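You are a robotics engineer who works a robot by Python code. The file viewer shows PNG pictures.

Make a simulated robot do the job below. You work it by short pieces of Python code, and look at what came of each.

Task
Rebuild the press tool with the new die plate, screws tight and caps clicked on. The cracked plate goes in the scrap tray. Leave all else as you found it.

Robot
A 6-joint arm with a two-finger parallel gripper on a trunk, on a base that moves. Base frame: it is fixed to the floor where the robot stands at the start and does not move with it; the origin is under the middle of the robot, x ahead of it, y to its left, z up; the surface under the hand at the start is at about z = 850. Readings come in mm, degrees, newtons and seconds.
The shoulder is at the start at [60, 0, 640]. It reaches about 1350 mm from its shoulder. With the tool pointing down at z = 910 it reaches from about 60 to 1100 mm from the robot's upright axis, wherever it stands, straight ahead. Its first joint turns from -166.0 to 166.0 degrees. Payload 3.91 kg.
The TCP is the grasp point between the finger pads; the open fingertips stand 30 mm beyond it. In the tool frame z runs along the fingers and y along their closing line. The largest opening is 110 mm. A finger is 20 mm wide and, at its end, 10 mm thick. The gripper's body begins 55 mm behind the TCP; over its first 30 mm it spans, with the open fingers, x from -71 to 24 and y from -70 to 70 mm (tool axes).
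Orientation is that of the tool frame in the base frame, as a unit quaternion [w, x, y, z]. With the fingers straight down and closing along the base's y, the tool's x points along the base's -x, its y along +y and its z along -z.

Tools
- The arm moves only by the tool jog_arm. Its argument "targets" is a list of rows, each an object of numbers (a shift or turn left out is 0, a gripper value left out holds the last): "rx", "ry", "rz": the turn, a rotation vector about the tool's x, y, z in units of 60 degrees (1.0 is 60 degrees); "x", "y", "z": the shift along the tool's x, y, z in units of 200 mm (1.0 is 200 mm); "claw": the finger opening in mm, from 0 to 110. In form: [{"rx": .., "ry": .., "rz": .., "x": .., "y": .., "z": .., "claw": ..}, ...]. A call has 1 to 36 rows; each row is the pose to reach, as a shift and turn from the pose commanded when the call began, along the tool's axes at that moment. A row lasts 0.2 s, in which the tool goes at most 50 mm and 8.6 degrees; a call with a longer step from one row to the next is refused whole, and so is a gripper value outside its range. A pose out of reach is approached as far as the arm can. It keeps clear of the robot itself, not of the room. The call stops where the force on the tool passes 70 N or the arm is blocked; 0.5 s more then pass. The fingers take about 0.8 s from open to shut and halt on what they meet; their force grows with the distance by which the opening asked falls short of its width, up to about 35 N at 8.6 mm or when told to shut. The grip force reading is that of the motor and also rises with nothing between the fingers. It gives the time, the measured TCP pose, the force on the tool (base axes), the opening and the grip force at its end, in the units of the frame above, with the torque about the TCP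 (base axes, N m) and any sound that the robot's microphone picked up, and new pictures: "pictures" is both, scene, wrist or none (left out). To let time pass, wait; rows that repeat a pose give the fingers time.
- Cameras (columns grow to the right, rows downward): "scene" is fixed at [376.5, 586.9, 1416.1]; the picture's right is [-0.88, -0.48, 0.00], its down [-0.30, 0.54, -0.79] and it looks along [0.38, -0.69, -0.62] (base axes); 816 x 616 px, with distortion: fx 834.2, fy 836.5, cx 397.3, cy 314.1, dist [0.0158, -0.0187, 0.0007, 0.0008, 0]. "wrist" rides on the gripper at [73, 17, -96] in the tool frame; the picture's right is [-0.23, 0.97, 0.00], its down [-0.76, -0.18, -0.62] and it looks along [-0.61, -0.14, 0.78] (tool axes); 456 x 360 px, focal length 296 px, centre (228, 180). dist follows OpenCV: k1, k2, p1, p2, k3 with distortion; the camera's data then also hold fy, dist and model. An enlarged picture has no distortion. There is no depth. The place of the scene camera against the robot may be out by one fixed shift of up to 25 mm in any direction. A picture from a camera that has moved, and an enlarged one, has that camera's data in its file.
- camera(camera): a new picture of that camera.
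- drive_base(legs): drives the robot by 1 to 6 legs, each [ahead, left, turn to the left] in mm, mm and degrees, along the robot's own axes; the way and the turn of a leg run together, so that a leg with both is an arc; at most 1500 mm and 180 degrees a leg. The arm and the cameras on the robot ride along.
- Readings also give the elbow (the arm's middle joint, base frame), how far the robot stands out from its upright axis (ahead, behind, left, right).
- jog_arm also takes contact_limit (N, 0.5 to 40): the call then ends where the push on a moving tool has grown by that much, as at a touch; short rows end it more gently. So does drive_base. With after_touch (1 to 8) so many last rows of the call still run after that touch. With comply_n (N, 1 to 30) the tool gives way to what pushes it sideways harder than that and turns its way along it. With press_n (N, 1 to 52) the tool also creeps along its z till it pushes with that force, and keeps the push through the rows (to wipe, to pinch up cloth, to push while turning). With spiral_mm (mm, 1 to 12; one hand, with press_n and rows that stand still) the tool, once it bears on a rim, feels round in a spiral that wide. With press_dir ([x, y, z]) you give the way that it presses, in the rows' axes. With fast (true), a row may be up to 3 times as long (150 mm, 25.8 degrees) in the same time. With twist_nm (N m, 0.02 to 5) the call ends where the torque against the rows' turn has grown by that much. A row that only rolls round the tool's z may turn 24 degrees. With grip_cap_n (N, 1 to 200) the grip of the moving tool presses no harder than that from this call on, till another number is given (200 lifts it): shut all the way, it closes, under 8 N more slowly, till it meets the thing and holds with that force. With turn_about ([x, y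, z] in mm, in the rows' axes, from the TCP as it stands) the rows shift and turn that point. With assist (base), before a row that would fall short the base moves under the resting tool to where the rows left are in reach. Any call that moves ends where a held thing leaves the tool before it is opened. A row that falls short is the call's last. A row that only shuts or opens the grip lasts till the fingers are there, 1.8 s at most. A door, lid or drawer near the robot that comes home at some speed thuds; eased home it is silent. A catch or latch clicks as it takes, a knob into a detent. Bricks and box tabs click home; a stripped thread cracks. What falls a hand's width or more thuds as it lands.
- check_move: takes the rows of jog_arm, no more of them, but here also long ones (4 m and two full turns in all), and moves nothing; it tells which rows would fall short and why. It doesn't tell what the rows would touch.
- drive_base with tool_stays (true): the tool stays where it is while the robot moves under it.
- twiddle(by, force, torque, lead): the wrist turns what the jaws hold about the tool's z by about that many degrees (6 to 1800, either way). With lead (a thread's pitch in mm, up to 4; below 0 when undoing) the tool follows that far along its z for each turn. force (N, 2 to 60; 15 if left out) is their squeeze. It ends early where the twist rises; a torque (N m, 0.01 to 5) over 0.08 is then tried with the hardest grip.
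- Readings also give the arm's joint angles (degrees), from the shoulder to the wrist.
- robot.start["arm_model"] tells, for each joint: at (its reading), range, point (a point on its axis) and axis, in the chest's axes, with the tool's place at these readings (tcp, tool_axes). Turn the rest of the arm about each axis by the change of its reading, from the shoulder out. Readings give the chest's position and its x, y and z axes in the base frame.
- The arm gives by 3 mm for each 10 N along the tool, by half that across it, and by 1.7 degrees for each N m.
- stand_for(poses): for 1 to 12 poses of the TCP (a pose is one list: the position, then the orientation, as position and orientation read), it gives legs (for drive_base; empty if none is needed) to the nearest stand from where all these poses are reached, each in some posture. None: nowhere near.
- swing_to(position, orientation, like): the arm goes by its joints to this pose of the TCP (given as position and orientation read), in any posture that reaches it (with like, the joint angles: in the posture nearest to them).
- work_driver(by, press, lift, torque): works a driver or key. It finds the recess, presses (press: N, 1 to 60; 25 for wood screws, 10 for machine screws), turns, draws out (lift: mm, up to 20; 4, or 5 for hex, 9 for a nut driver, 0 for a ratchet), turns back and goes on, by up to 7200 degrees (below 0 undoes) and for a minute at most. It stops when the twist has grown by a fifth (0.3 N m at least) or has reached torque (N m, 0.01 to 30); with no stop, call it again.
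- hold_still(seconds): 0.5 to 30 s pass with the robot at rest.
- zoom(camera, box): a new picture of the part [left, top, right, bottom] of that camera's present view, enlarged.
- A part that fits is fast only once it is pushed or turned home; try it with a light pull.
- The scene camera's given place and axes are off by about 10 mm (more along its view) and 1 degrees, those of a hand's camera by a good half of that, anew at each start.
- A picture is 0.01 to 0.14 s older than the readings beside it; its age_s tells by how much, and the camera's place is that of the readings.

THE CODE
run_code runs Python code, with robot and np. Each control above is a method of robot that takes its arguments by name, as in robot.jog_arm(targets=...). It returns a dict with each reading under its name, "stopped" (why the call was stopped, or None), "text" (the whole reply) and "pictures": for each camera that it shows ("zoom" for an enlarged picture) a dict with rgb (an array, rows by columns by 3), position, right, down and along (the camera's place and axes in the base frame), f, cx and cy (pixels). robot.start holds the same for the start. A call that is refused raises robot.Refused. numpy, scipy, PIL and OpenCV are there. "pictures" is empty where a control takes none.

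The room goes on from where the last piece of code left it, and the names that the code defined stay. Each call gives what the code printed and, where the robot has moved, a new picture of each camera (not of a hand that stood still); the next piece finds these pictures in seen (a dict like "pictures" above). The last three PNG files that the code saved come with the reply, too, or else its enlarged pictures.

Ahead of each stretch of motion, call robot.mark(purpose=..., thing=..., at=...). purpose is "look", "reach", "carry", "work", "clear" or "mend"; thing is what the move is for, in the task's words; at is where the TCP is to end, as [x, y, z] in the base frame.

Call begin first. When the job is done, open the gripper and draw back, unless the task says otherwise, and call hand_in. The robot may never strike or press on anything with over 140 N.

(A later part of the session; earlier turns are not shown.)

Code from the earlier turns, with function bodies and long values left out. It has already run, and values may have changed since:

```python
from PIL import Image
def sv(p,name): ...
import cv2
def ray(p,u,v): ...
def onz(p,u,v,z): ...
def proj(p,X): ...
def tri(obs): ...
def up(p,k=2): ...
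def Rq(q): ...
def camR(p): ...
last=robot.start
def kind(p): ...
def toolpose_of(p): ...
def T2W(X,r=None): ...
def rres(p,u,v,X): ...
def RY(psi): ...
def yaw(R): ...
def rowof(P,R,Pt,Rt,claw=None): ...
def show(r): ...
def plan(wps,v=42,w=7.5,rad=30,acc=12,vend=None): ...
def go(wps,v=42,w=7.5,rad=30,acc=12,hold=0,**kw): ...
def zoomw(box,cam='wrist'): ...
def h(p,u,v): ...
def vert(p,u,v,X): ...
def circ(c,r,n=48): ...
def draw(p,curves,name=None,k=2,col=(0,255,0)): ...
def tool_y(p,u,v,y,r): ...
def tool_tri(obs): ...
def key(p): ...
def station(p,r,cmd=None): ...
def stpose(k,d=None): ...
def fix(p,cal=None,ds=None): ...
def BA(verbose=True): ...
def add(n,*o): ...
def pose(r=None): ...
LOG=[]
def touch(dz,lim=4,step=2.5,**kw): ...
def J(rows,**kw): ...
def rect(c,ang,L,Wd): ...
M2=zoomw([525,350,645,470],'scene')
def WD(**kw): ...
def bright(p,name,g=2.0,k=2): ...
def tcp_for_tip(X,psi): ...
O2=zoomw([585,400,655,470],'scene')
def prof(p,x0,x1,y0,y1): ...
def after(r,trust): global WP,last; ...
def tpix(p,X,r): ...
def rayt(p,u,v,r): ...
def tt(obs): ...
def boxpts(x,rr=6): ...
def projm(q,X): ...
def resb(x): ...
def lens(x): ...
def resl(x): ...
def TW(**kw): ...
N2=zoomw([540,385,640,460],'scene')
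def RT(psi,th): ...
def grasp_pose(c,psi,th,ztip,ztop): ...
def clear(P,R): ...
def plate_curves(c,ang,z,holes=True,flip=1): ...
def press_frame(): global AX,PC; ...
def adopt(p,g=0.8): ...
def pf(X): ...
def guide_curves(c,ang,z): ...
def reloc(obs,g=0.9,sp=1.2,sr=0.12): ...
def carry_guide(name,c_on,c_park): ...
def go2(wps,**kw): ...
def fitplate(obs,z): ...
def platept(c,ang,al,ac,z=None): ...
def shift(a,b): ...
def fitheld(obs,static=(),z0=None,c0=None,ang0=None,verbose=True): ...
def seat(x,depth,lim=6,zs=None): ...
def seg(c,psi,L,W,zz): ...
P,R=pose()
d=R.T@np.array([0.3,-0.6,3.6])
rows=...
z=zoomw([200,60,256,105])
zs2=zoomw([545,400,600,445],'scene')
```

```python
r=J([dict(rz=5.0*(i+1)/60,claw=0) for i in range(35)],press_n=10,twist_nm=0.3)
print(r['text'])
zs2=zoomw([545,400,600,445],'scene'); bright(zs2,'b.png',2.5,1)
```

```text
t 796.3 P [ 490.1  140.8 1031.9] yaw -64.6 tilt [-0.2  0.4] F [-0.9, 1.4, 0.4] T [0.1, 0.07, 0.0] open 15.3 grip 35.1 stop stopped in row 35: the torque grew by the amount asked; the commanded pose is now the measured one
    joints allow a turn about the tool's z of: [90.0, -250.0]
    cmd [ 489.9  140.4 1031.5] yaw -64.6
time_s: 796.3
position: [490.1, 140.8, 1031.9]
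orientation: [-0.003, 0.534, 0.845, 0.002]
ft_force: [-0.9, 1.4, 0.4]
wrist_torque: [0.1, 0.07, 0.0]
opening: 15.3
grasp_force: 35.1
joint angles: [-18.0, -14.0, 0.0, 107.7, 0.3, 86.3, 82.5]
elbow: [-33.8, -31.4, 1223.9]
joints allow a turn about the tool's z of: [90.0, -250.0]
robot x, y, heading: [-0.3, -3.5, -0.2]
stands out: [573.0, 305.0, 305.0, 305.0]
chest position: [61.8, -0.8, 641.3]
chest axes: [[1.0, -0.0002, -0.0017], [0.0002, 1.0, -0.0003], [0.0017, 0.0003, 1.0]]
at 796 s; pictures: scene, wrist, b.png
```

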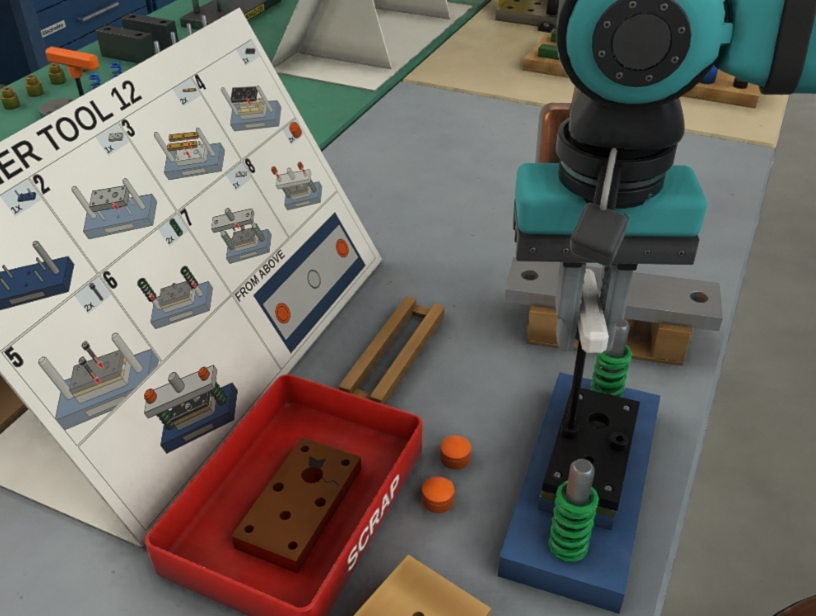

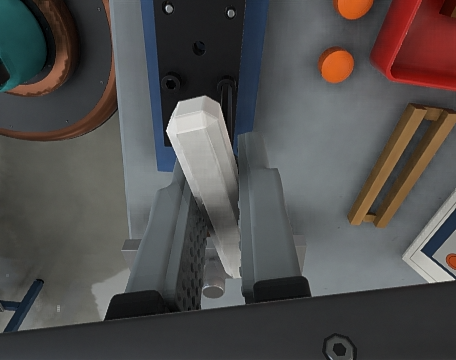

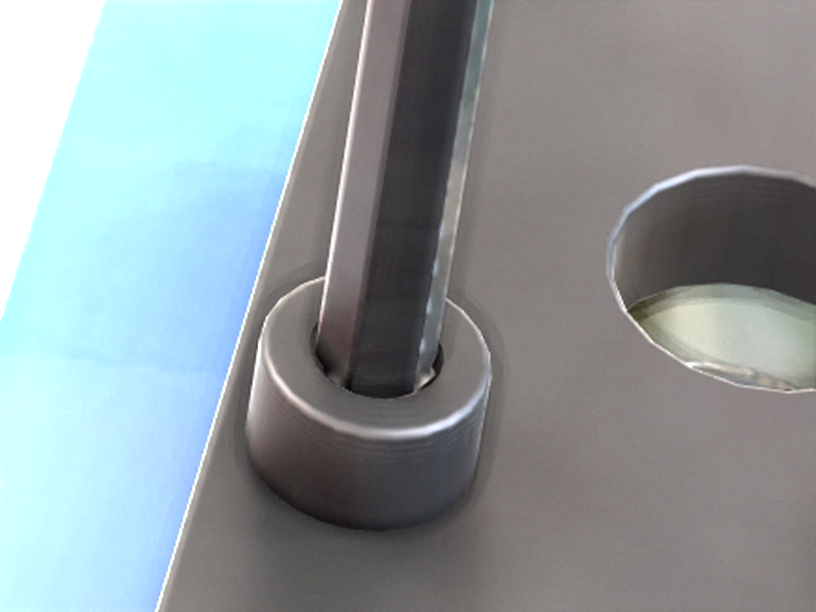

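```python
def snug(target=0.8,step=3.0,nmax=8,first=None):
    for i in range(nmax):
        st=first if (i==0 and first) else step
        n=max(2,int(np.ceil(st/1.5)))
        rows=[dict(rz=st*(k+1)/n/60,z=(2.5/200*(k+1)/n if i==0 else 0),claw=0) for k in range(n)]
        r=J(rows)
        print('   >>',yaw(pose(r)[1]).round(1),r['wrist_torque'],r['opening'],r['grasp_force'],r.get('sound'))
        if abs(r['wrist_torque'][2])>=target or r['opening']>16.3 or r['stopped']: break
    return r
r=snug(0.6,3.0,4)
print(r['text'])
```

```text
t 797.1 P [ 489.6  140.8 1031.2] yaw -67.3 tilt [ 0.1 -0.1] F [-0.4, 1.7, 5.4] T [-0.11, 0.0, 0.29] open 15.3 grip 35.1 stop None
    joints allow a turn about the tool's z of: [80.0, -250.0]
    meas-cmd [-0.6  0.3  2. ] [-0.38, -0.24, 0.39]
    cmd [ 489.9  140.4 1029. ] yaw -67.6
   >> -67.3 [-0.11, 0.0, 0.29] 15.3 35.1 None
t 797.9 P [ 489.4  141.2 1031.2] yaw -69.9 tilt [ 0.1 -0.2] F [-0.3, 1.9, 6.2] T [-0.11, -0.02, 0.42] open 15.3 grip 34.8 stop None
    joints allow a turn about the tool's z of: [80.0, -260.0]
    meas-cmd [-0.5  1.   1.8] [-0.53, -0.31, 0.71]
    cmd [ 489.9  140.4 1029. ] yaw -70.6
   >> -69.9 [-0.11, -0.02, 0.42] 15.3 34.8 None
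t 798.6 P [ 489.9  142.  1031.9] yaw -72.8 tilt [ 0.  -0.3] F [-1.1, 1.4, 5.9] T [-0.1, -0.02, 0.42] open 15.3 grip 34.9 stop None
    joints allow a turn about the tool's z of: [80.0, -260.0]
    meas-cmd [-0.7  1.5  2.6] [-0.61, -0.28, 0.76]
    cmd [ 489.9  140.4 1029. ] yaw -73.6
   >> -72.8 [-0.1, -0.02, 0.42] 15.3 34.9 None
t 799.3 P [ 490.   141.8 1031.9] yaw -75.6 tilt [ 0.1 -0.1] F [-0.5, 2.1, 5.8] T [-0.23, -0.06, 0.47] open 15.3 grip 35.1 stop None
    joints allow a turn about the tool's z of: [70.0, -260.0]
    meas-cmd [-0.2  1.2  2.5] [-0.41, -0.27, 0.89]
    cmd [ 489.9  140.4 1029. ] yaw -76.6
   >> -75.6 [-0.23, -0.06, 0.47] 15.3 35.1 None
time_s: 799.3
position: [490.0, 141.8, 1031.9]
orientation: [0.001, 0.613, 0.79, 0.0]
ft_force: [-0.5, 2.1, 5.8]
wrist_torque: [-0.23, -0.06, 0.47]
opening: 15.3
grasp_force: 35.1
joint angles: [-18.3, -14.1, 0.0, 107.7, -0.1, 86.2, 94.0]
elbow: [-36.2, -29.7, 1225.7]
joints allow a turn about the tool's z of: [70.0, -260.0]
robot x, y, heading: [-0.3, -3.5, -0.2]
stands out: [552.0, 305.0, 305.0, 305.0]
chest position: [61.6, -0.7, 641.3]
chest axes: [[1.0, 0.0, -0.0015], [0.0, 1.0, -0.0003], [0.0015, 0.0003, 1.0]]
at 799 s; pictures: scene, wrist
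```

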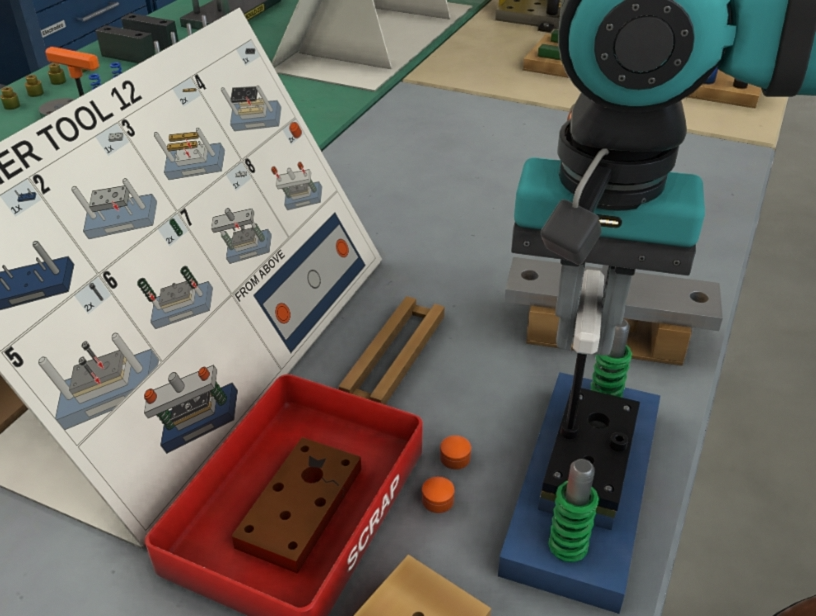

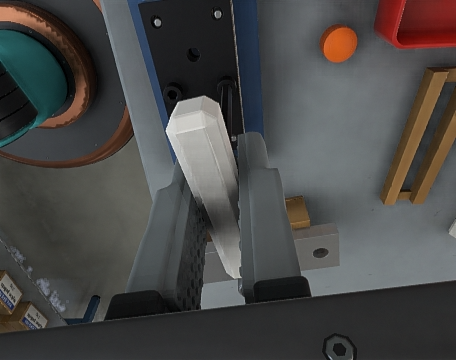

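```python
for r_,w_ in LOG:
    if 1025<r_['position'][2]<1045 and r_['time_s']<400 and r_['opening']<17 and r_['position'][1]<200:
        print(r_['time_s'],r_['position'],round(yaw(pose(r_)[1]),1),r_['ft_force'],r_['wrist_torque'],r_['stopped'], [l for l in r_['text'].split('\n') if any(s in l for s in ('turn','twist','torque')) and not l.startswith(('joints allow','wrist_t'))])
pics=[(k,v) for k,v in globals().items() if isinstance(v,dict) and 'rgb' in v]
for k,v in pics: print(k,v['rgb'].shape,round(v['f']),round(v['cx']),round(v['cy']),np.round(v['position']))
```

```text
48.8 [490.3, 142.5, 1039.2] -22.0 [-0.1, 0.3, -0.7] [-0.02, -0.02, 0.04] None []
105.5 [489.5, 141.1, 1038.9] 156.3 [0.5, 0.1, -0.6] [-0.03, -0.03, 0.0] None ['turned: -331.0']
107.9 [450.6, 138.1, 1038.7] 97.7 [-0.3, 0.3, 0.1] [0.01, -0.01, 0.02] None []
109.6 [452.8, 137.4, 1035.2] 97.7 [-0.3, 1.1, 0.3] [0.13, 0.02, -0.03] stopped in row 6: the force on the tool changed by as much as was asked; the commanded pose now lies on the row's line, as far along as the tool got []
111.2 [450.9, 136.5, 1034.5] 101.7 [0.1, 1.2, 8.2] [0.14, 0.09, 0.0] None []
115.9 [452.1, 136.1, 1030.9] 164.3 [-1.2, 0.1, 8.8] [-0.02, 0.16, -0.03] None []
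117.6 [451.4, 136.9, 1031.0] -178.4 [-1.8, -0.7, 11.0] [-0.03, 0.09, -0.04] None []
z (360, 456, 3) 2367 228 960 [ 487.   63. 1126.]
S0 (616, 816, 3) 834 397 314 [ 376.  587. 1416.]
W0 (360, 456, 3) 296 228 180 [ 637.   35. 1153.]
Z (612, 816, 3) 3413 418 180 [ 376.  587. 1416.]
ZW (360, 456, 3) 613 120 373 [ 637.   35. 1153.]
Za (612, 816, 3) 2567 -183 -263 [ 376.  587. 1416.]
Zb (612, 816, 3) 3202 -407 207 [ 376.  587. 1416.]
Zf (612, 816, 3) 3202 436 972 [ 376.  587. 1416.]
zz (360, 456, 3) 296 228 180 [ 637.   35. 1153.]
WL (360, 456, 3) 1775 996 204 [ 637.   35. 1153.]
WR (360, 456, 3) 1775 -612 504 [ 637.   35. 1153.]
Zg (612, 816, 3) 2432 458 913 [ 376.  587. 1416.]
Zs (612, 816, 3) 2844 723 456 [ 376.  587. 1416.]
S (616, 816, 3) 834 397 314 [ 383.  599. 1387.]
S1 (616, 816, 3) 834 397 314 [ 376.  587. 1416.]
W1 (360, 456, 3) 296 228 180 [ 382.  238. 1180.]
A1 (360, 456, 3) 888 264 540 [ 382.  238. 1180.]
A2 (360, 456, 3) 794 612 403 [ 382.  238. 1180.]
A3 (360, 456, 3) 761 -75 321 [ 382.  238. 1180.]
Zk (612, 816, 3) 3245 339 -561 [ 376.  587. 1416.]
Zh (612, 816, 3) 1348 136 409 [ 376.  587. 1416.]
A4 (360, 456, 3) 1775 648 270 [ 382.  238. 1180.]
A5 (360, 456, 3) 1775 -192 450 [ 382.  238. 1180.]
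Zf1 (612, 816, 3) 3661 -524 -69 [ 376.  587. 1416.]
A6 (360, 456, 3) 888 174 270 [ 385.  224. 1084.]
W2 (360, 456, 3) 296 228 180 [ 385.  224. 1084.]
B1 (360, 456, 3) 888 204 540 [ 385.  224. 1084.]
B2 (360, 456, 3) 888 -228 270 [ 385.  224. 1084.]
W3 (360, 456, 3) 296 228 180 [ 385.  226. 1113.]
C1 (360, 456, 3) 1184 232 560 [ 385.  226. 1113.]
C2 (612, 816, 3) 5696 -871 -719 [ 376.  587. 1416.]
C3 (360, 456, 3) 674 520 319 [ 385.  226. 1113.]
w (360, 456, 3) 296 228 180 [ 385.  226. 1113.]
WP (360, 456, 3) 296 228 180 [ 488.  216. 1126.]
D1 (360, 456, 3) 888 204 360 [ 406.   66. 1108.]
D2 (360, 456, 3) 710 547 288 [ 406.   66. 1108.]
D3 (360, 456, 3) 813 -170 494 [ 406.   66. 1108.]
W4 (360, 456, 3) 296 228 180 [ 406.   66. 1108.]
D4 (360, 456, 3) 1184 152 -100 [ 406.   66. 1108.]
D5 (360, 456, 3) 888 204 540 [ 406.   66. 1108.]
E1 (360, 456, 3) 888 174 270 [ 407.   66. 1080.]
E2 (360, 456, 3) 1184 232 560 [ 406.   65. 1110.]
F1 (360, 456, 3) 888 234 270 [ 396.  145. 1079.]
W_tp (360, 456, 3) 296 228 180 [ 396.  145. 1079.]
G3 (360, 456, 3) 519 242 316 [ 396.  145. 1079.]
W_tph (360, 456, 3) 296 228 180 [ 396.  145. 1114.]
H1 (360, 456, 3) 964 743 196 [ 396.  145. 1114.]
H2 (360, 456, 3) 888 -228 420 [ 396.  145. 1114.]
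H3 (360, 456, 3) 642 234 391 [ 396.  145. 1114.]
Hs (612, 816, 3) 2567 -184 -202 [ 376.  587. 1416.]
W5 (360, 456, 3) 296 228 180 [ 514.   12. 1080.]
I1 (360, 456, 3) 1184 592 640 [ 514.   12. 1080.]
I2 (360, 456, 3) 1184 -128 720 [ 514.   12. 1080.]
I3 (612, 816, 3) 3944 -690 820 [ 376.  587. 1416.]
Sp (612, 816, 3) 3017 -305 -201 [ 376.  587. 1416.]
q (612, 816, 3) 2005 665 -110 [ 383.  601. 1389.]
zs (612, 816, 3) 3518 291 -655 [ 376.  587. 1416.]
W6 (360, 456, 3) 296 228 180 [ 556.  397. 1120.]
K1 (360, 456, 3) 507 216 274 [ 556.  397. 1120.]
K2 (360, 456, 3) 789 169 27 [ 556.  397. 1120.]
L1 (360, 456, 3) 507 216 206 [ 553.  396. 1070.]
W7 (360, 456, 3) 296 228 180 [ 428.  182. 1154.]
M1 (360, 456, 3) 1775 288 750 [ 428.  182. 1154.]
M2 (612, 816, 3) 4270 -551 -183 [ 376.  587. 1416.]
M3 (360, 456, 3) 1775 438 1050 [ 428.  182. 1154.]
N1 (360, 456, 3) 1775 228 750 [ 428.  185. 1136.]
N2 (612, 816, 3) 6830 -1167 -578 [ 376.  587. 1416.]
Zh2 (612, 816, 3) 1507 55 493 [ 376.  587. 1416.]
O1 (360, 456, 3) 1775 228 750 [ 443.   62. 1133.]
O2 (612, 816, 3) 7321 -1542 -750 [ 376.  587. 1416.]
O3 (612, 816, 3) 7321 -1542 -750 [ 376.  587. 1416.]
O4 (360, 456, 3) 1775 228 750 [ 449.   62. 1130.]
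O5 (360, 456, 3) 1775 228 750 [ 524.  122. 1126.]
O6 (360, 456, 3) 1775 228 750 [ 523.  121. 1148.]
O7 (612, 816, 3) 7321 -1542 -750 [ 376.  587. 1416.]
Q1 (360, 456, 3) 1775 228 750 [ 554.  397. 1114.]
Q2 (612, 816, 3) 8968 186 -2624 [ 376.  587. 1416.]
R1 (360, 456, 3) 899 146 259 [ 481.   67. 1052.]
Rs (612, 816, 3) 2563 -305 43 [ 376.  587. 1416.]
W9 (360, 456, 3) 296 228 180 [ 495.  215. 1059.]
R2 (360, 456, 3) 750 375 456 [ 495.  215. 1059.]
R3 (360, 456, 3) 1121 220 114 [ 495.  215. 1059.]
U1 (360, 456, 3) 482 225 293 [ 466.   45. 1032.]
U2 (360, 456, 3) 410 225 249 [ 467.   45. 1012.]
U3 (612, 816, 3) 3661 -479 -375 [ 376.  587. 1416.]
U4 (360, 456, 3) 410 225 249 [ 467.   44. 1030.]
U5 (612, 816, 3) 3661 -479 -375 [ 376.  587. 1416.]
V1 (360, 456, 3) 930 230 180 [ 466.   45. 1016.]
X1 (360, 456, 3) 1499 218 482 [ 668.  -37. 1032.]
X2 (612, 816, 3) 5685 -122 674 [ 376.  587. 1416.]
X3 (612, 816, 3) 5685 458 334 [ 376.  587. 1416.]
W_str (360, 456, 3) 296 228 180 [ 467.   45. 1012.]
W_str18 (360, 456, 3) 296 228 180 [ 467.   44. 1030.]
U6 (360, 456, 3) 410 225 249 [ 678. -201.  964.]
Sg (612, 816, 3) 3017 -305 -201 [ 376.  587. 1416.]
Sg2 (612, 816, 3) 5696 -973 -482 [ 376.  587. 1416.]
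Y1 (360, 456, 3) 444 195 270 [604. -21. 974.]
Y2 (360, 456, 3) 444 195 270 [486.  44. 998.]
Y3 (360, 456, 3) 444 195 270 [ 486.   43. 1023.]
Y4 (360, 456, 3) 444 195 270 [604. -20. 958.]
Y5 (360, 456, 3) 750 223 231 [ 448.   36. 1002.]
Y6 (360, 456, 3) 444 195 270 [ 448.   37. 1027.]
Y7 (360, 456, 3) 444 195 270 [563. -26. 961.]
Z1 (360, 456, 3) 449 210 273 [469.  28. 996.]
Zt (612, 816, 3) 2005 665 -110 [ 376.  587. 1416.]
Z2 (360, 456, 3) 449 210 273 [468.  28. 970.]
W_die (360, 456, 3) 296 228 180 [468.  28. 970.]
Z3 (360, 456, 3) 449 210 273 [ 468.   27. 1007.]
W_die38 (360, 456, 3) 296 228 180 [ 468.   27. 1007.]
Z3s (612, 816, 3) 3205 -369 -252 [ 376.  587. 1416.]
X4 (612, 816, 3) 5685 -122 674 [ 376.  587. 1416.]
X5 (612, 816, 3) 5118 -69 667 [ 376.  587. 1416.]
ND0 (360, 456, 3) 529 220 265 [ 593.   70. 1047.]
W_nd0 (360, 456, 3) 296 228 180 [ 593.   70. 1047.]
ND1 (360, 456, 3) 449 210 273 [680. 179. 980.]
ND2 (360, 456, 3) 449 210 273 [697. 175. 977.]
Z4 (360, 456, 3) 449 210 273 [ 469.   27. 1008.]
Z4s (612, 816, 3) 3205 -369 -252 [ 376.  587. 1416.]
Sn (612, 816, 3) 4095 419 167 [ 376.  587. 1416.]
T1 (360, 456, 3) 666 257 315 [562. -27. 961.]
T2 (360, 456, 3) 1121 145 493 [680. 177. 958.]
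T3 (360, 456, 3) 1121 145 493 [ 562.   41. 1018.]
PF (360, 456, 3) 964 629 506 [ 469.   27. 1008.]
PN (360, 456, 3) 1775 48 -330 [ 469.   27. 1008.]
Z5 (360, 456, 3) 449 210 273 [468.  27. 970.]
Z5s (612, 816, 3) 3205 -369 -252 [ 376.  587. 1416.]
Sd (612, 816, 3) 3017 -305 -201 [ 376.  587. 1416.]
Y8 (360, 456, 3) 444 195 270 [ 563.  -28. 1007.]
Y9 (360, 456, 3) 444 177 270 [ 486.   42. 1020.]
Y9s (612, 816, 3) 3205 -369 -252 [ 376.  587. 1416.]
Y10 (360, 456, 3) 444 177 270 [ 485.   44. 1001.]
U7 (360, 456, 3) 444 207 270 [ 680. -201.  989.]
Sg3 (612, 816, 3) 3017 -305 -201 [ 376.  587. 1416.]
U8 (360, 456, 3) 410 225 249 [ 677. -200. 1011.]
U9 (360, 456, 3) 444 207 270 [ 466.   47. 1048.]
U9s (612, 816, 3) 3205 -369 -137 [ 376.  587. 1416.]
U10 (360, 456, 3) 444 207 270 [ 466.   45. 1026.]
U10s (612, 816, 3) 3205 -369 -252 [ 376.  587. 1416.]
U11 (360, 456, 3) 444 207 270 [ 465.   44. 1012.]
zs2 (612, 816, 3) 11392 -1981 -1168 [ 376.  587. 1416.]
w_ (360, 456, 3) 296 228 180 [ 488.  216. 1126.]
at 799 s; pictures: none, as the robot has not moved
```

```python
n2=zoomw([540,390,610,460],'scene'); print(n2['f'],n2['cx'],n2['cy'],N2['f'],N2['cx'],N2['cy'])
a=np.clip(N2['rgb'].astype(float)*2.5,0,255).astype(np.uint8); b=np.clip(n2['rgb'].astype(float)*2.5,0,255).astype(np.uint8)
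Image.fromarray(a).save('a.png'); Image.fromarray(b).save('b.png')
ga=cv2.cvtColor(a,cv2.COLOR_RGB2GRAY); gb=cv2.cvtColor(b,cv2.COLOR_RGB2GRAY)
Image.fromarray(np.dstack([ga,gb,gb])).save('c.png')
```

```text
7321.3 -1149.2 -663.3 6830.0 -1166.9 -577.8
at 799 s; pictures: a.png, b.png, c.png
```

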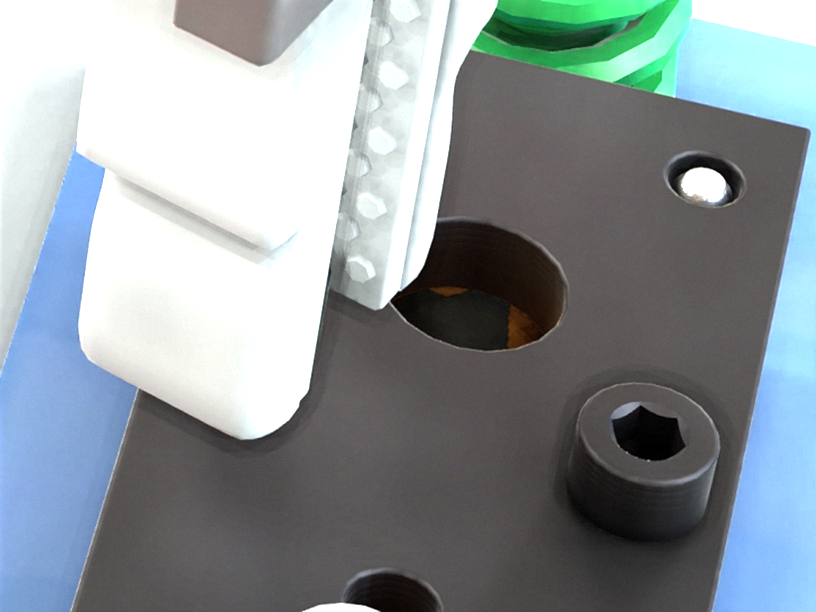

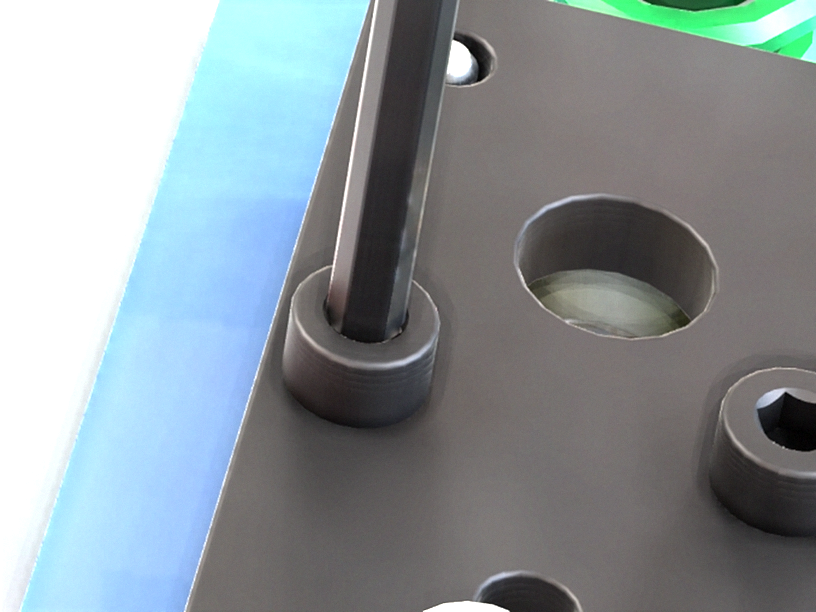

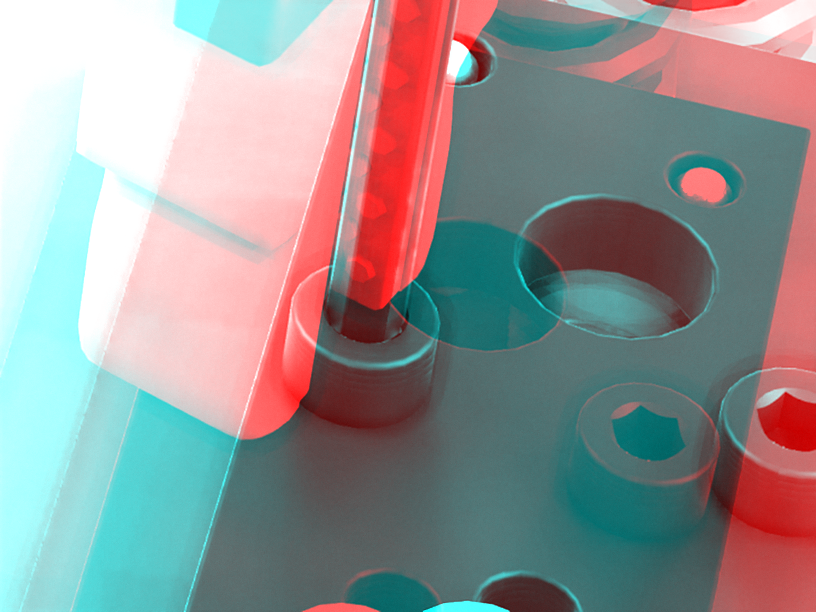

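```python
o2=zoomw([585,400,655,470],'scene'); print(o2['f'],o2['cx'],o2['cy'],O2['f'],O2['cx'],O2['cy'])
a=np.clip(O2['rgb'].astype(float)*2.5,0,255).astype(np.uint8); b=np.clip(o2['rgb'].astype(float)*2.5,0,255).astype(np.uint8)
Image.fromarray(np.hstack([cv2.resize(a[200:470,280:520],None,fx=2,fy=2,interpolation=cv2.INTER_CUBIC),cv2.resize(b[200:470,280:520],None,fx=2,fy=2,interpolation=cv2.INTER_CUBIC)])).save('a.png')
ga=cv2.cvtColor(a,cv2.COLOR_RGB2GRAY); gb=cv2.cvtColor(b,cv2.COLOR_RGB2GRAY)
Image.fromarray(np.dstack([ga,gb,gb])).save('c.png')
Image.fromarray(np.clip(M2['rgb'].astype(float)*2.5,0,255).astype(np.uint8)).save('b.png')
```

```text
7321.3 -1542.5 -750.0 7321.3 -1542.5 -750.0
at 799 s; pictures: a.png, c.png, b.png
```

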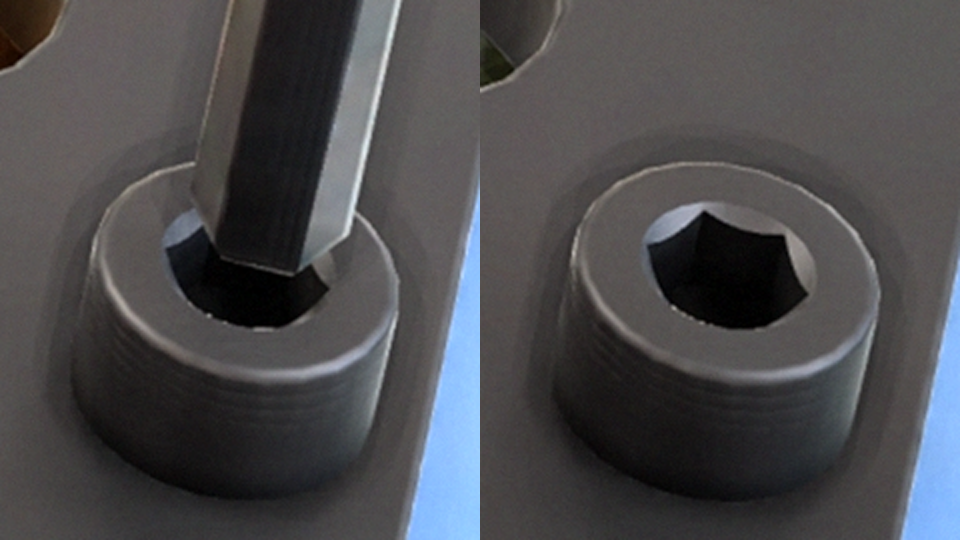

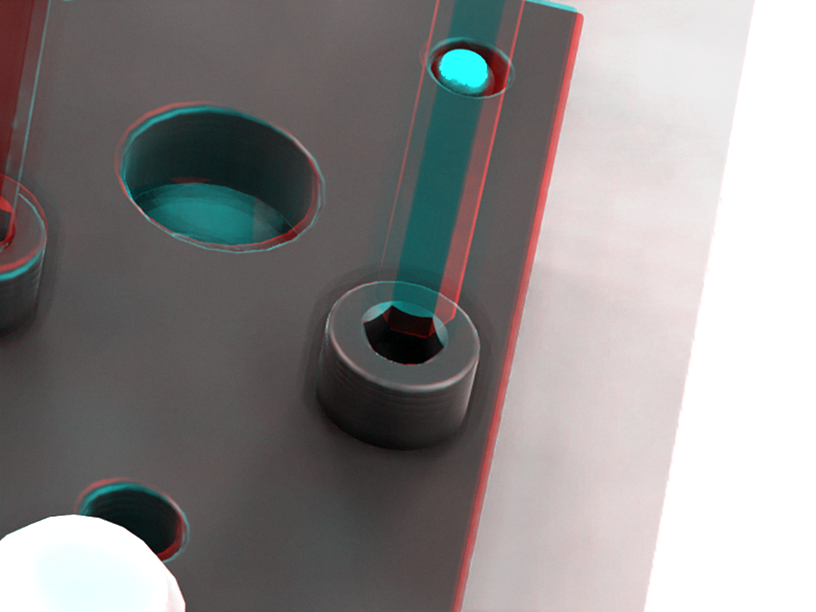

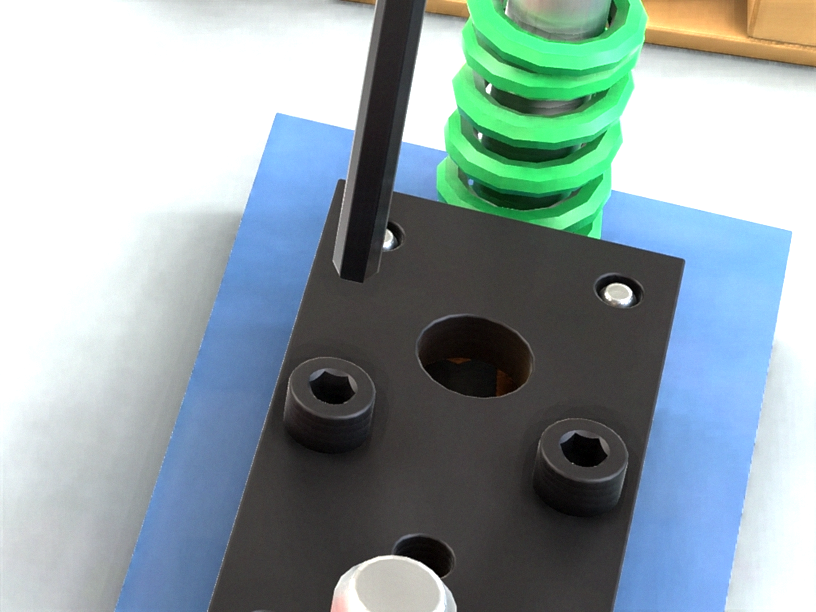

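```python
def hexang(p,pts,c,zz):
    q=fix(p); C=onz(q,c[0],c[1],zz); a=[]
    for u,v in pts:
        X=onz(q,u,v,zz)-C; a.append(np.degrees(np.arctan2(X[1],X[0])))
    a=np.array(a); m=np.degrees(np.angle(np.mean(np.exp(6j*np.radians(a)))))/6
    return m,np.round(a,1),C
print(hexang(z,[(439/2,401/2),(520/2,425/2),(378/2,452/2)],(459/2,473/2),916.2))
print(hexang(o2,[(363.5,322.5),(392.5,305.5),(432.5,318),(444,347)],(404.5,332),915.8))
print('orig s1',hexang(M2,[(310,383),(322,371),(347,374),(356,390)],(332.5,386),915.8))
print('orig s2',hexang(M2,[(560,444),(574,433),(599,437),(607,453)],(584,448),915.8))
```

```text
(np.float64(-17.909269372123116), array([ -76. , -142.1,  -15.8]), array([488.7, 139.9, 916.2]))
(np.float64(2.892157626033138), array([   9.2,  -54.3, -121.1,  177.9]), array([451.4, 135.6, 915.8]))
orig s1 (np.float64(15.230401238370296), array([  17.1,  -42.5, -107.8, -165.9]), array([489. , 140.9, 915.8]))
orig s2 (np.float64(11.734111038353939), array([  14.5,  -45.7, -112.2, -169.6]), array([451.6, 135.6, 915.8]))
at 799 s; pictures: none, as the robot has not moved
```

```python
robot.mark(purpose='reach',thing='second screw',at=[452.2,135.9,1037.5])
P,R=pose()
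r=go([((489.7,141.0,1031.5),-71,0,3),((489.7,141.0,1042),-71,0,7),((452.2,135.9,1043),-54,0,20),((452.2,135.9,1037.5),-54,0,6)],rad=3,w=5,hold=1)
z=zoomw([200,60,256,105]); bright(z,'a.png',2.5,2)
zs2=zoomw([592,410,647,455],'scene'); bright(zs2,'b.png',2.5,1)
```

```text
t 805.1 P [ 451.3  136.9 1036.4] yaw -54.3 tilt [ 0.2 -0.2] F [0.7, 0.0, -1.4] T [-0.01, 0.03, -0.01] open 15.3 grip 35.1 stop None
    joints allow a turn about the tool's z of: [90.0, -240.0]
    meas-cmd [-0.9  1.1 -1.1] [-0.17, -0.1, -0.26]
    cmd [ 451.9  136.2 1037.2] yaw -54.1
at 805 s; pictures: scene, wrist, a.png, b.png
```

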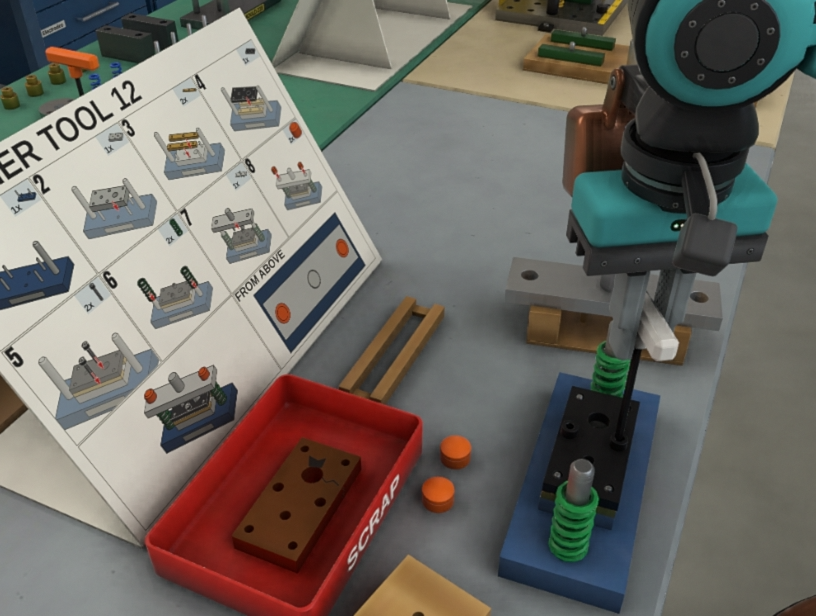

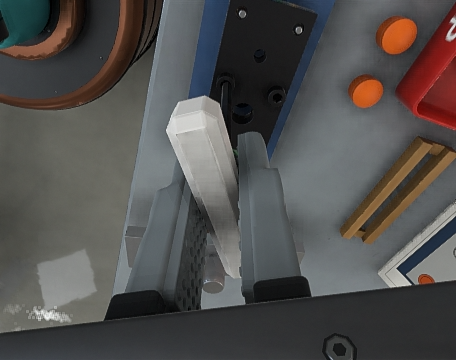

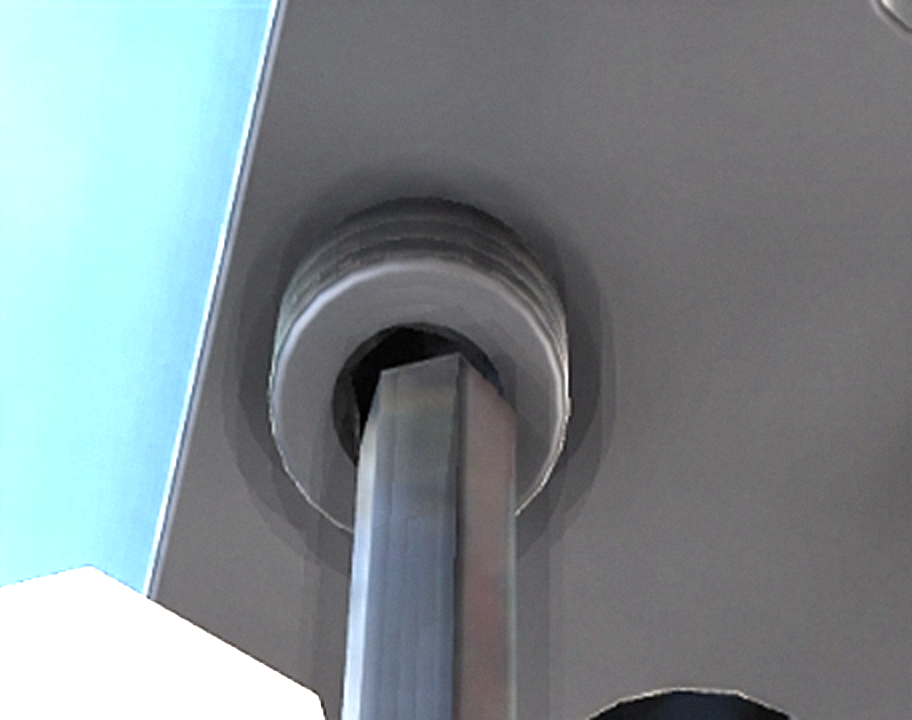

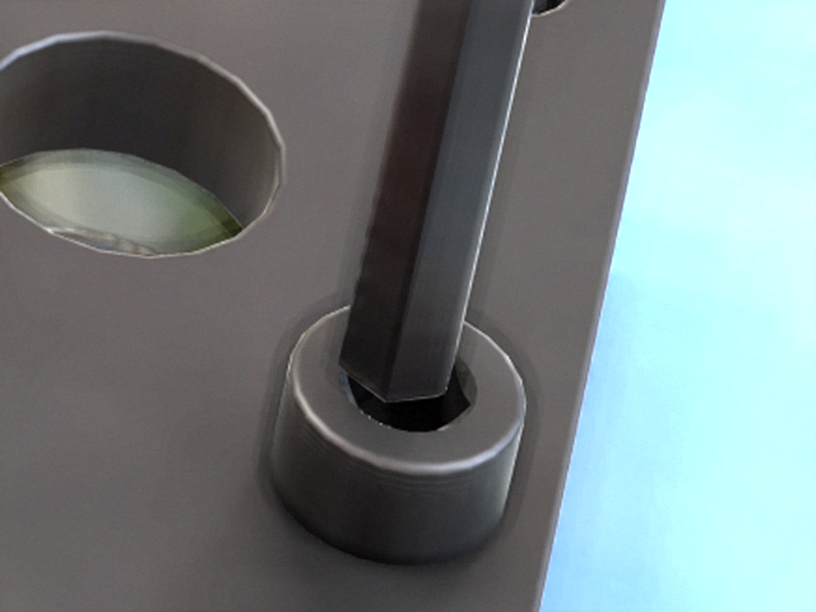

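```python
tip=tri([(fix(z),438/2,422/2),(fix(zs2),398,358)])
soc=tri([(fix(z),419/2,403/2),(fix(zs2),407,389)])
print(tip,soc,tip[0]-soc[0])
d=soc[0]-tip[0]
assert np.linalg.norm(d[:2])<2 and -4<d[2]<-1
robot.mark(purpose='work',thing='second screw',at=[451.5,136,1031])
P,R=pose()
r=J([rowof(P,R,P+[d[0],d[1],d[2]*0.3],R),rowof(P,R,P+[d[0],d[1],d[2]+0.7],R)])
z=zoomw([200,60,256,105]); bright(z,'a.png',2.5,2)
zs2=zoomw([592,410,647,455],'scene'); bright(zs2,'b.png',2.5,1)
```

```text
(array([452.3, 135.1, 916.7]), [array([1.3, 0.5]), array([2.1, 0.9])]) (array([451.5, 134.7, 914.2]), [array([1.3, 0.5]), array([2.1, 0.8])]) [0.8 0.4 2.5]
t 805.7 P [ 450.5  136.9 1036.2] yaw -54.3 tilt [ 0.  -0.2] F [0.7, 0.4, -1.6] T [0.0, 0.01, 0.0] open 15.3 grip 35.3 stop None
    joints allow a turn about the tool's z of: [90.0, -240.0]
    meas-cmd [-0.8  0.3  0.6] [-0.06, -0.06, -0.16]
    cmd [ 450.9  135.9 1035.5] yaw -54.1
at 806 s; pictures: scene, wrist, a.png, b.png
```

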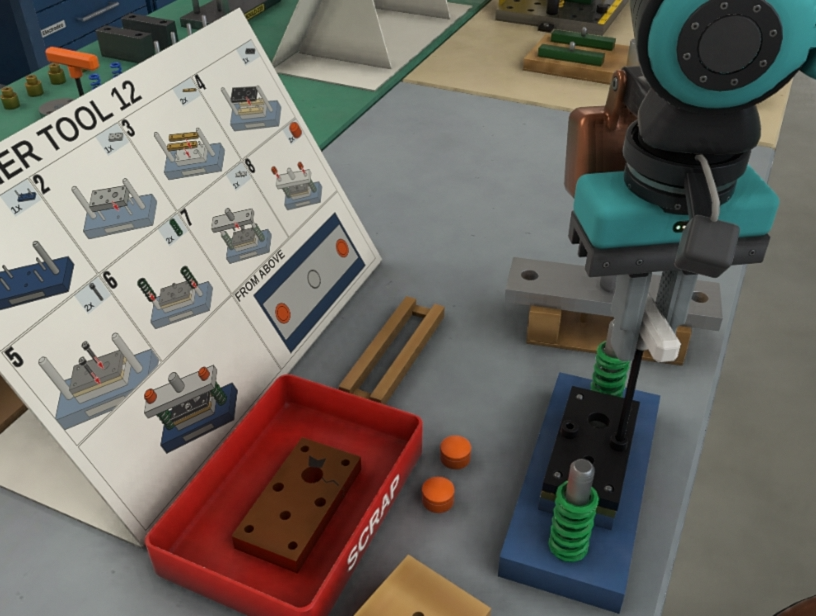

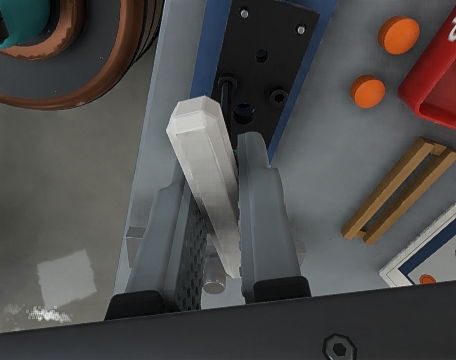

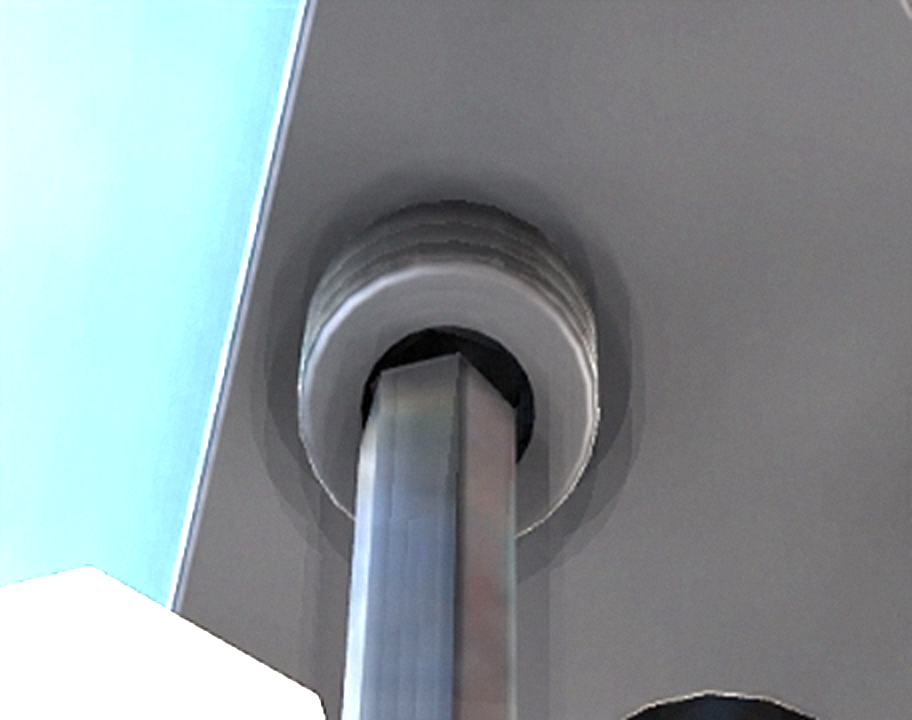

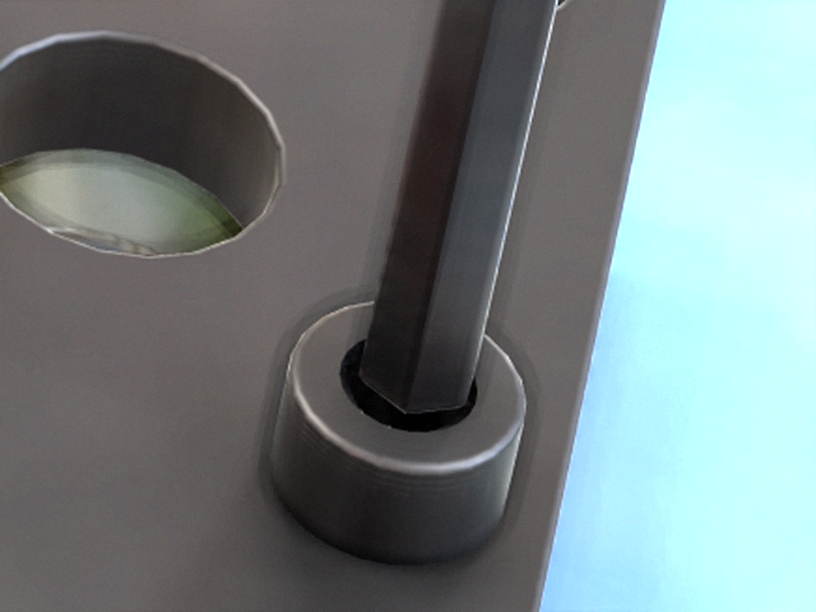

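```python
tip=tri([(fix(z),438/2,422/2),(fix(zs2),420,368)])
soc=tri([(fix(z),449/2,406/2),(fix(zs2),407,389)])
d=soc[0]-tip[0]; print(d)
P,R=pose()
r=J([rowof(P,R,P+[d[0]*0.85,d[1]*0.85,-0.3],R),rowof(P,R,P+[d[0]*0.85,d[1]*0.85,-0.8],R)])
z=zoomw([200,60,256,105]); bright(z,'a.png',2.5,2)
zs2=zoomw([592,410,647,455],'scene'); bright(zs2,'b.png',2.5,1)
r=J([dict(claw=0)]*4+[dict(rz=1.0*(i+1)/60,claw=0) for i in range(6)],press_n=10)
z=zoomw([200,60,256,105]); bright(z,'c.png',2.5,2)
```

```text
[ 0.4  0.3 -1.7]
t 806.1 P [ 450.5  136.8 1036.1] yaw -54.3 tilt [ 0.  -0.2] F [-0.1, 0.5, 1.1] T [0.05, 0.05, -0.02] open 15.3 grip 34.8 stop None
    joints allow a turn about the tool's z of: [90.0, -240.0]
    meas-cmd [-0.9 -0.1  1.1] [-0.04, -0.05, -0.11]
    cmd [ 451.   136.1 1035.1] yaw -54.2
t 808.6 P [ 450.9  135.9 1031.4] yaw -60.0 tilt [0.2 0. ] F [-0.5, 2.0, 8.5] T [0.16, 0.1, 0.05] open 15.3 grip 34.9 stop None
    joints allow a turn about the tool's z of: [90.0, -250.0]
    cmd [ 450.7  136.5 1028.3] yaw -60.0
at 809 s; pictures: scene, wrist, a.png, b.png, c.png
```

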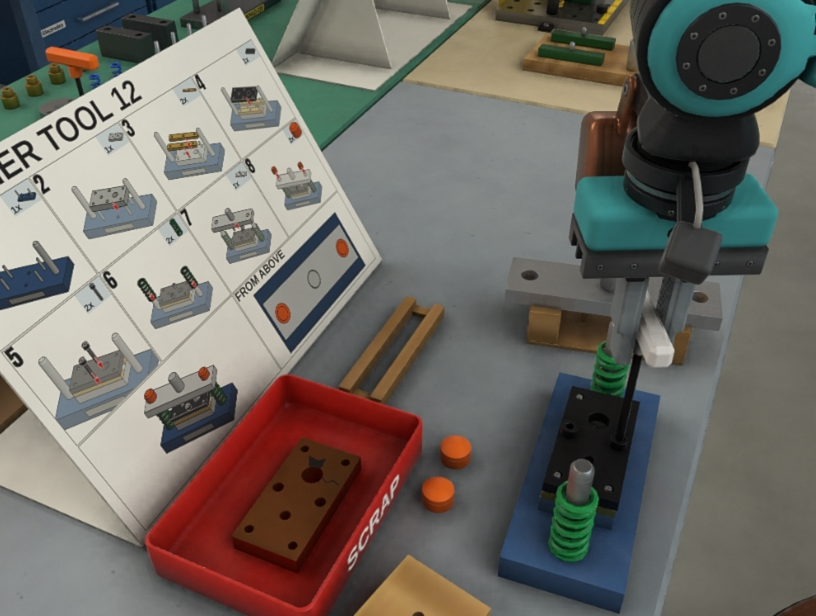

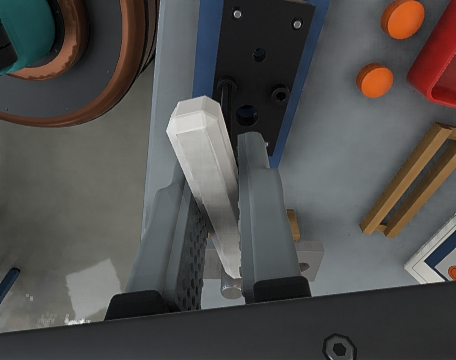

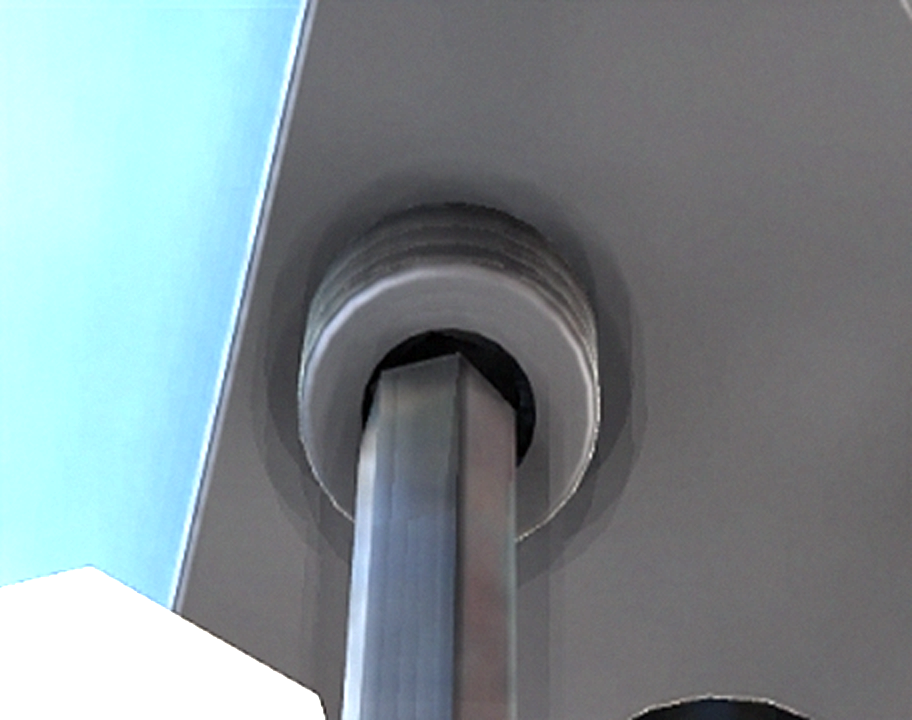

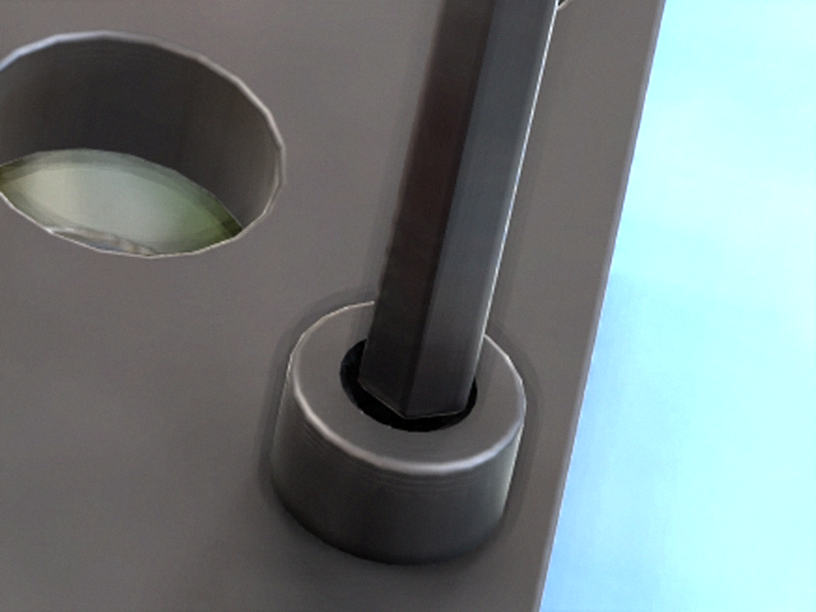

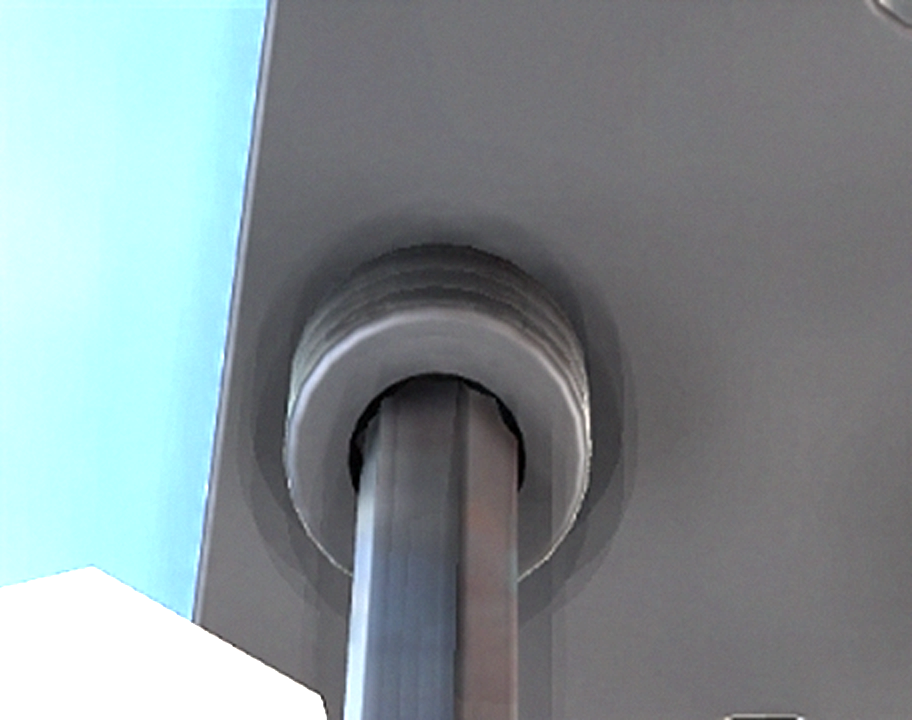

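```python
r=J([dict(rz=2.0*(i+1)/60,claw=0) for i in range(7)])
print(r['wrist_torque'],r['opening'],r['text'].count('sound'))
while r['wrist_torque'][2]<0.44 and r['opening']<16.2 and yaw(pose()[1])>-100 and not r['stopped']:
    dz=float(np.clip((0.47-r['wrist_torque'][2])/0.009,3,10))
    n=int(np.ceil(dz/2)); r=J([dict(rz=dz*(i+1)/n/60,claw=0) for i in range(n)])
    print(r['wrist_torque'],r['opening'],r['text'].count('sound'))
```

```text
t 810.4 P [ 450.4  136.4 1031.1] yaw -73.2 tilt [-0.  -0.4] F [-0.4, 1.8, 9.1] T [-0.06, 0.02, 0.58] open 15.3 grip 35.3 stop None
    joints allow a turn about the tool's z of: [70.0, -260.0]
    meas-cmd [-0.3 -0.3  3. ] [-0.41, 0.25, 0.79]
    cmd [ 450.7  136.5 1028.3] yaw -74.0
[-0.06, 0.02, 0.58] 15.3 0
at 810 s; pictures: scene, wrist
```

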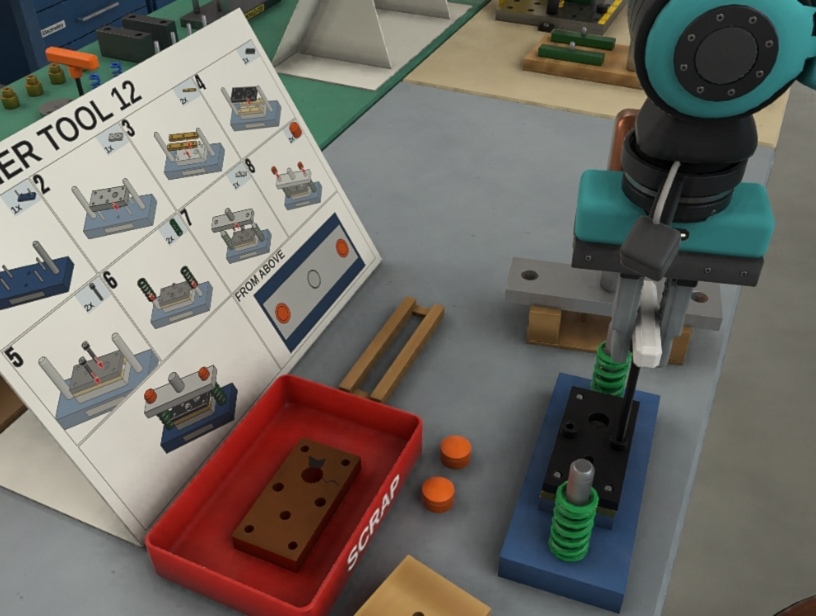

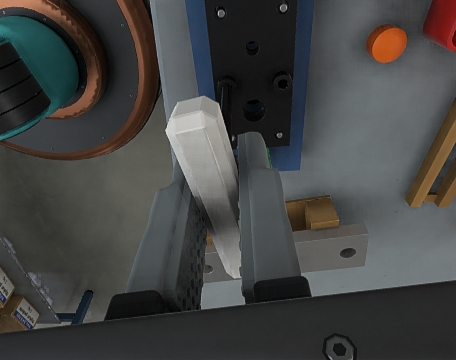

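```python
r=robot.hold_still(seconds=0.5); print(r['wrist_torque'],r['ft_force'],r['opening'])
zs3=zoomw([545,400,600,445],'scene'); bright(zs3,'a.png',2.5,1)
z=zoomw([200,60,256,105]); bright(z,'b.png',3.5,2)
z2=zoomw([255,58,311,103]); bright(z2,'c.png',3.5,2)
```

```text
[-0.07, 0.11, 0.57] [-1.2, 2.7, 7.9] 15.3
at 811 s; pictures: scene, wrist, a.png, b.png, c.png
```

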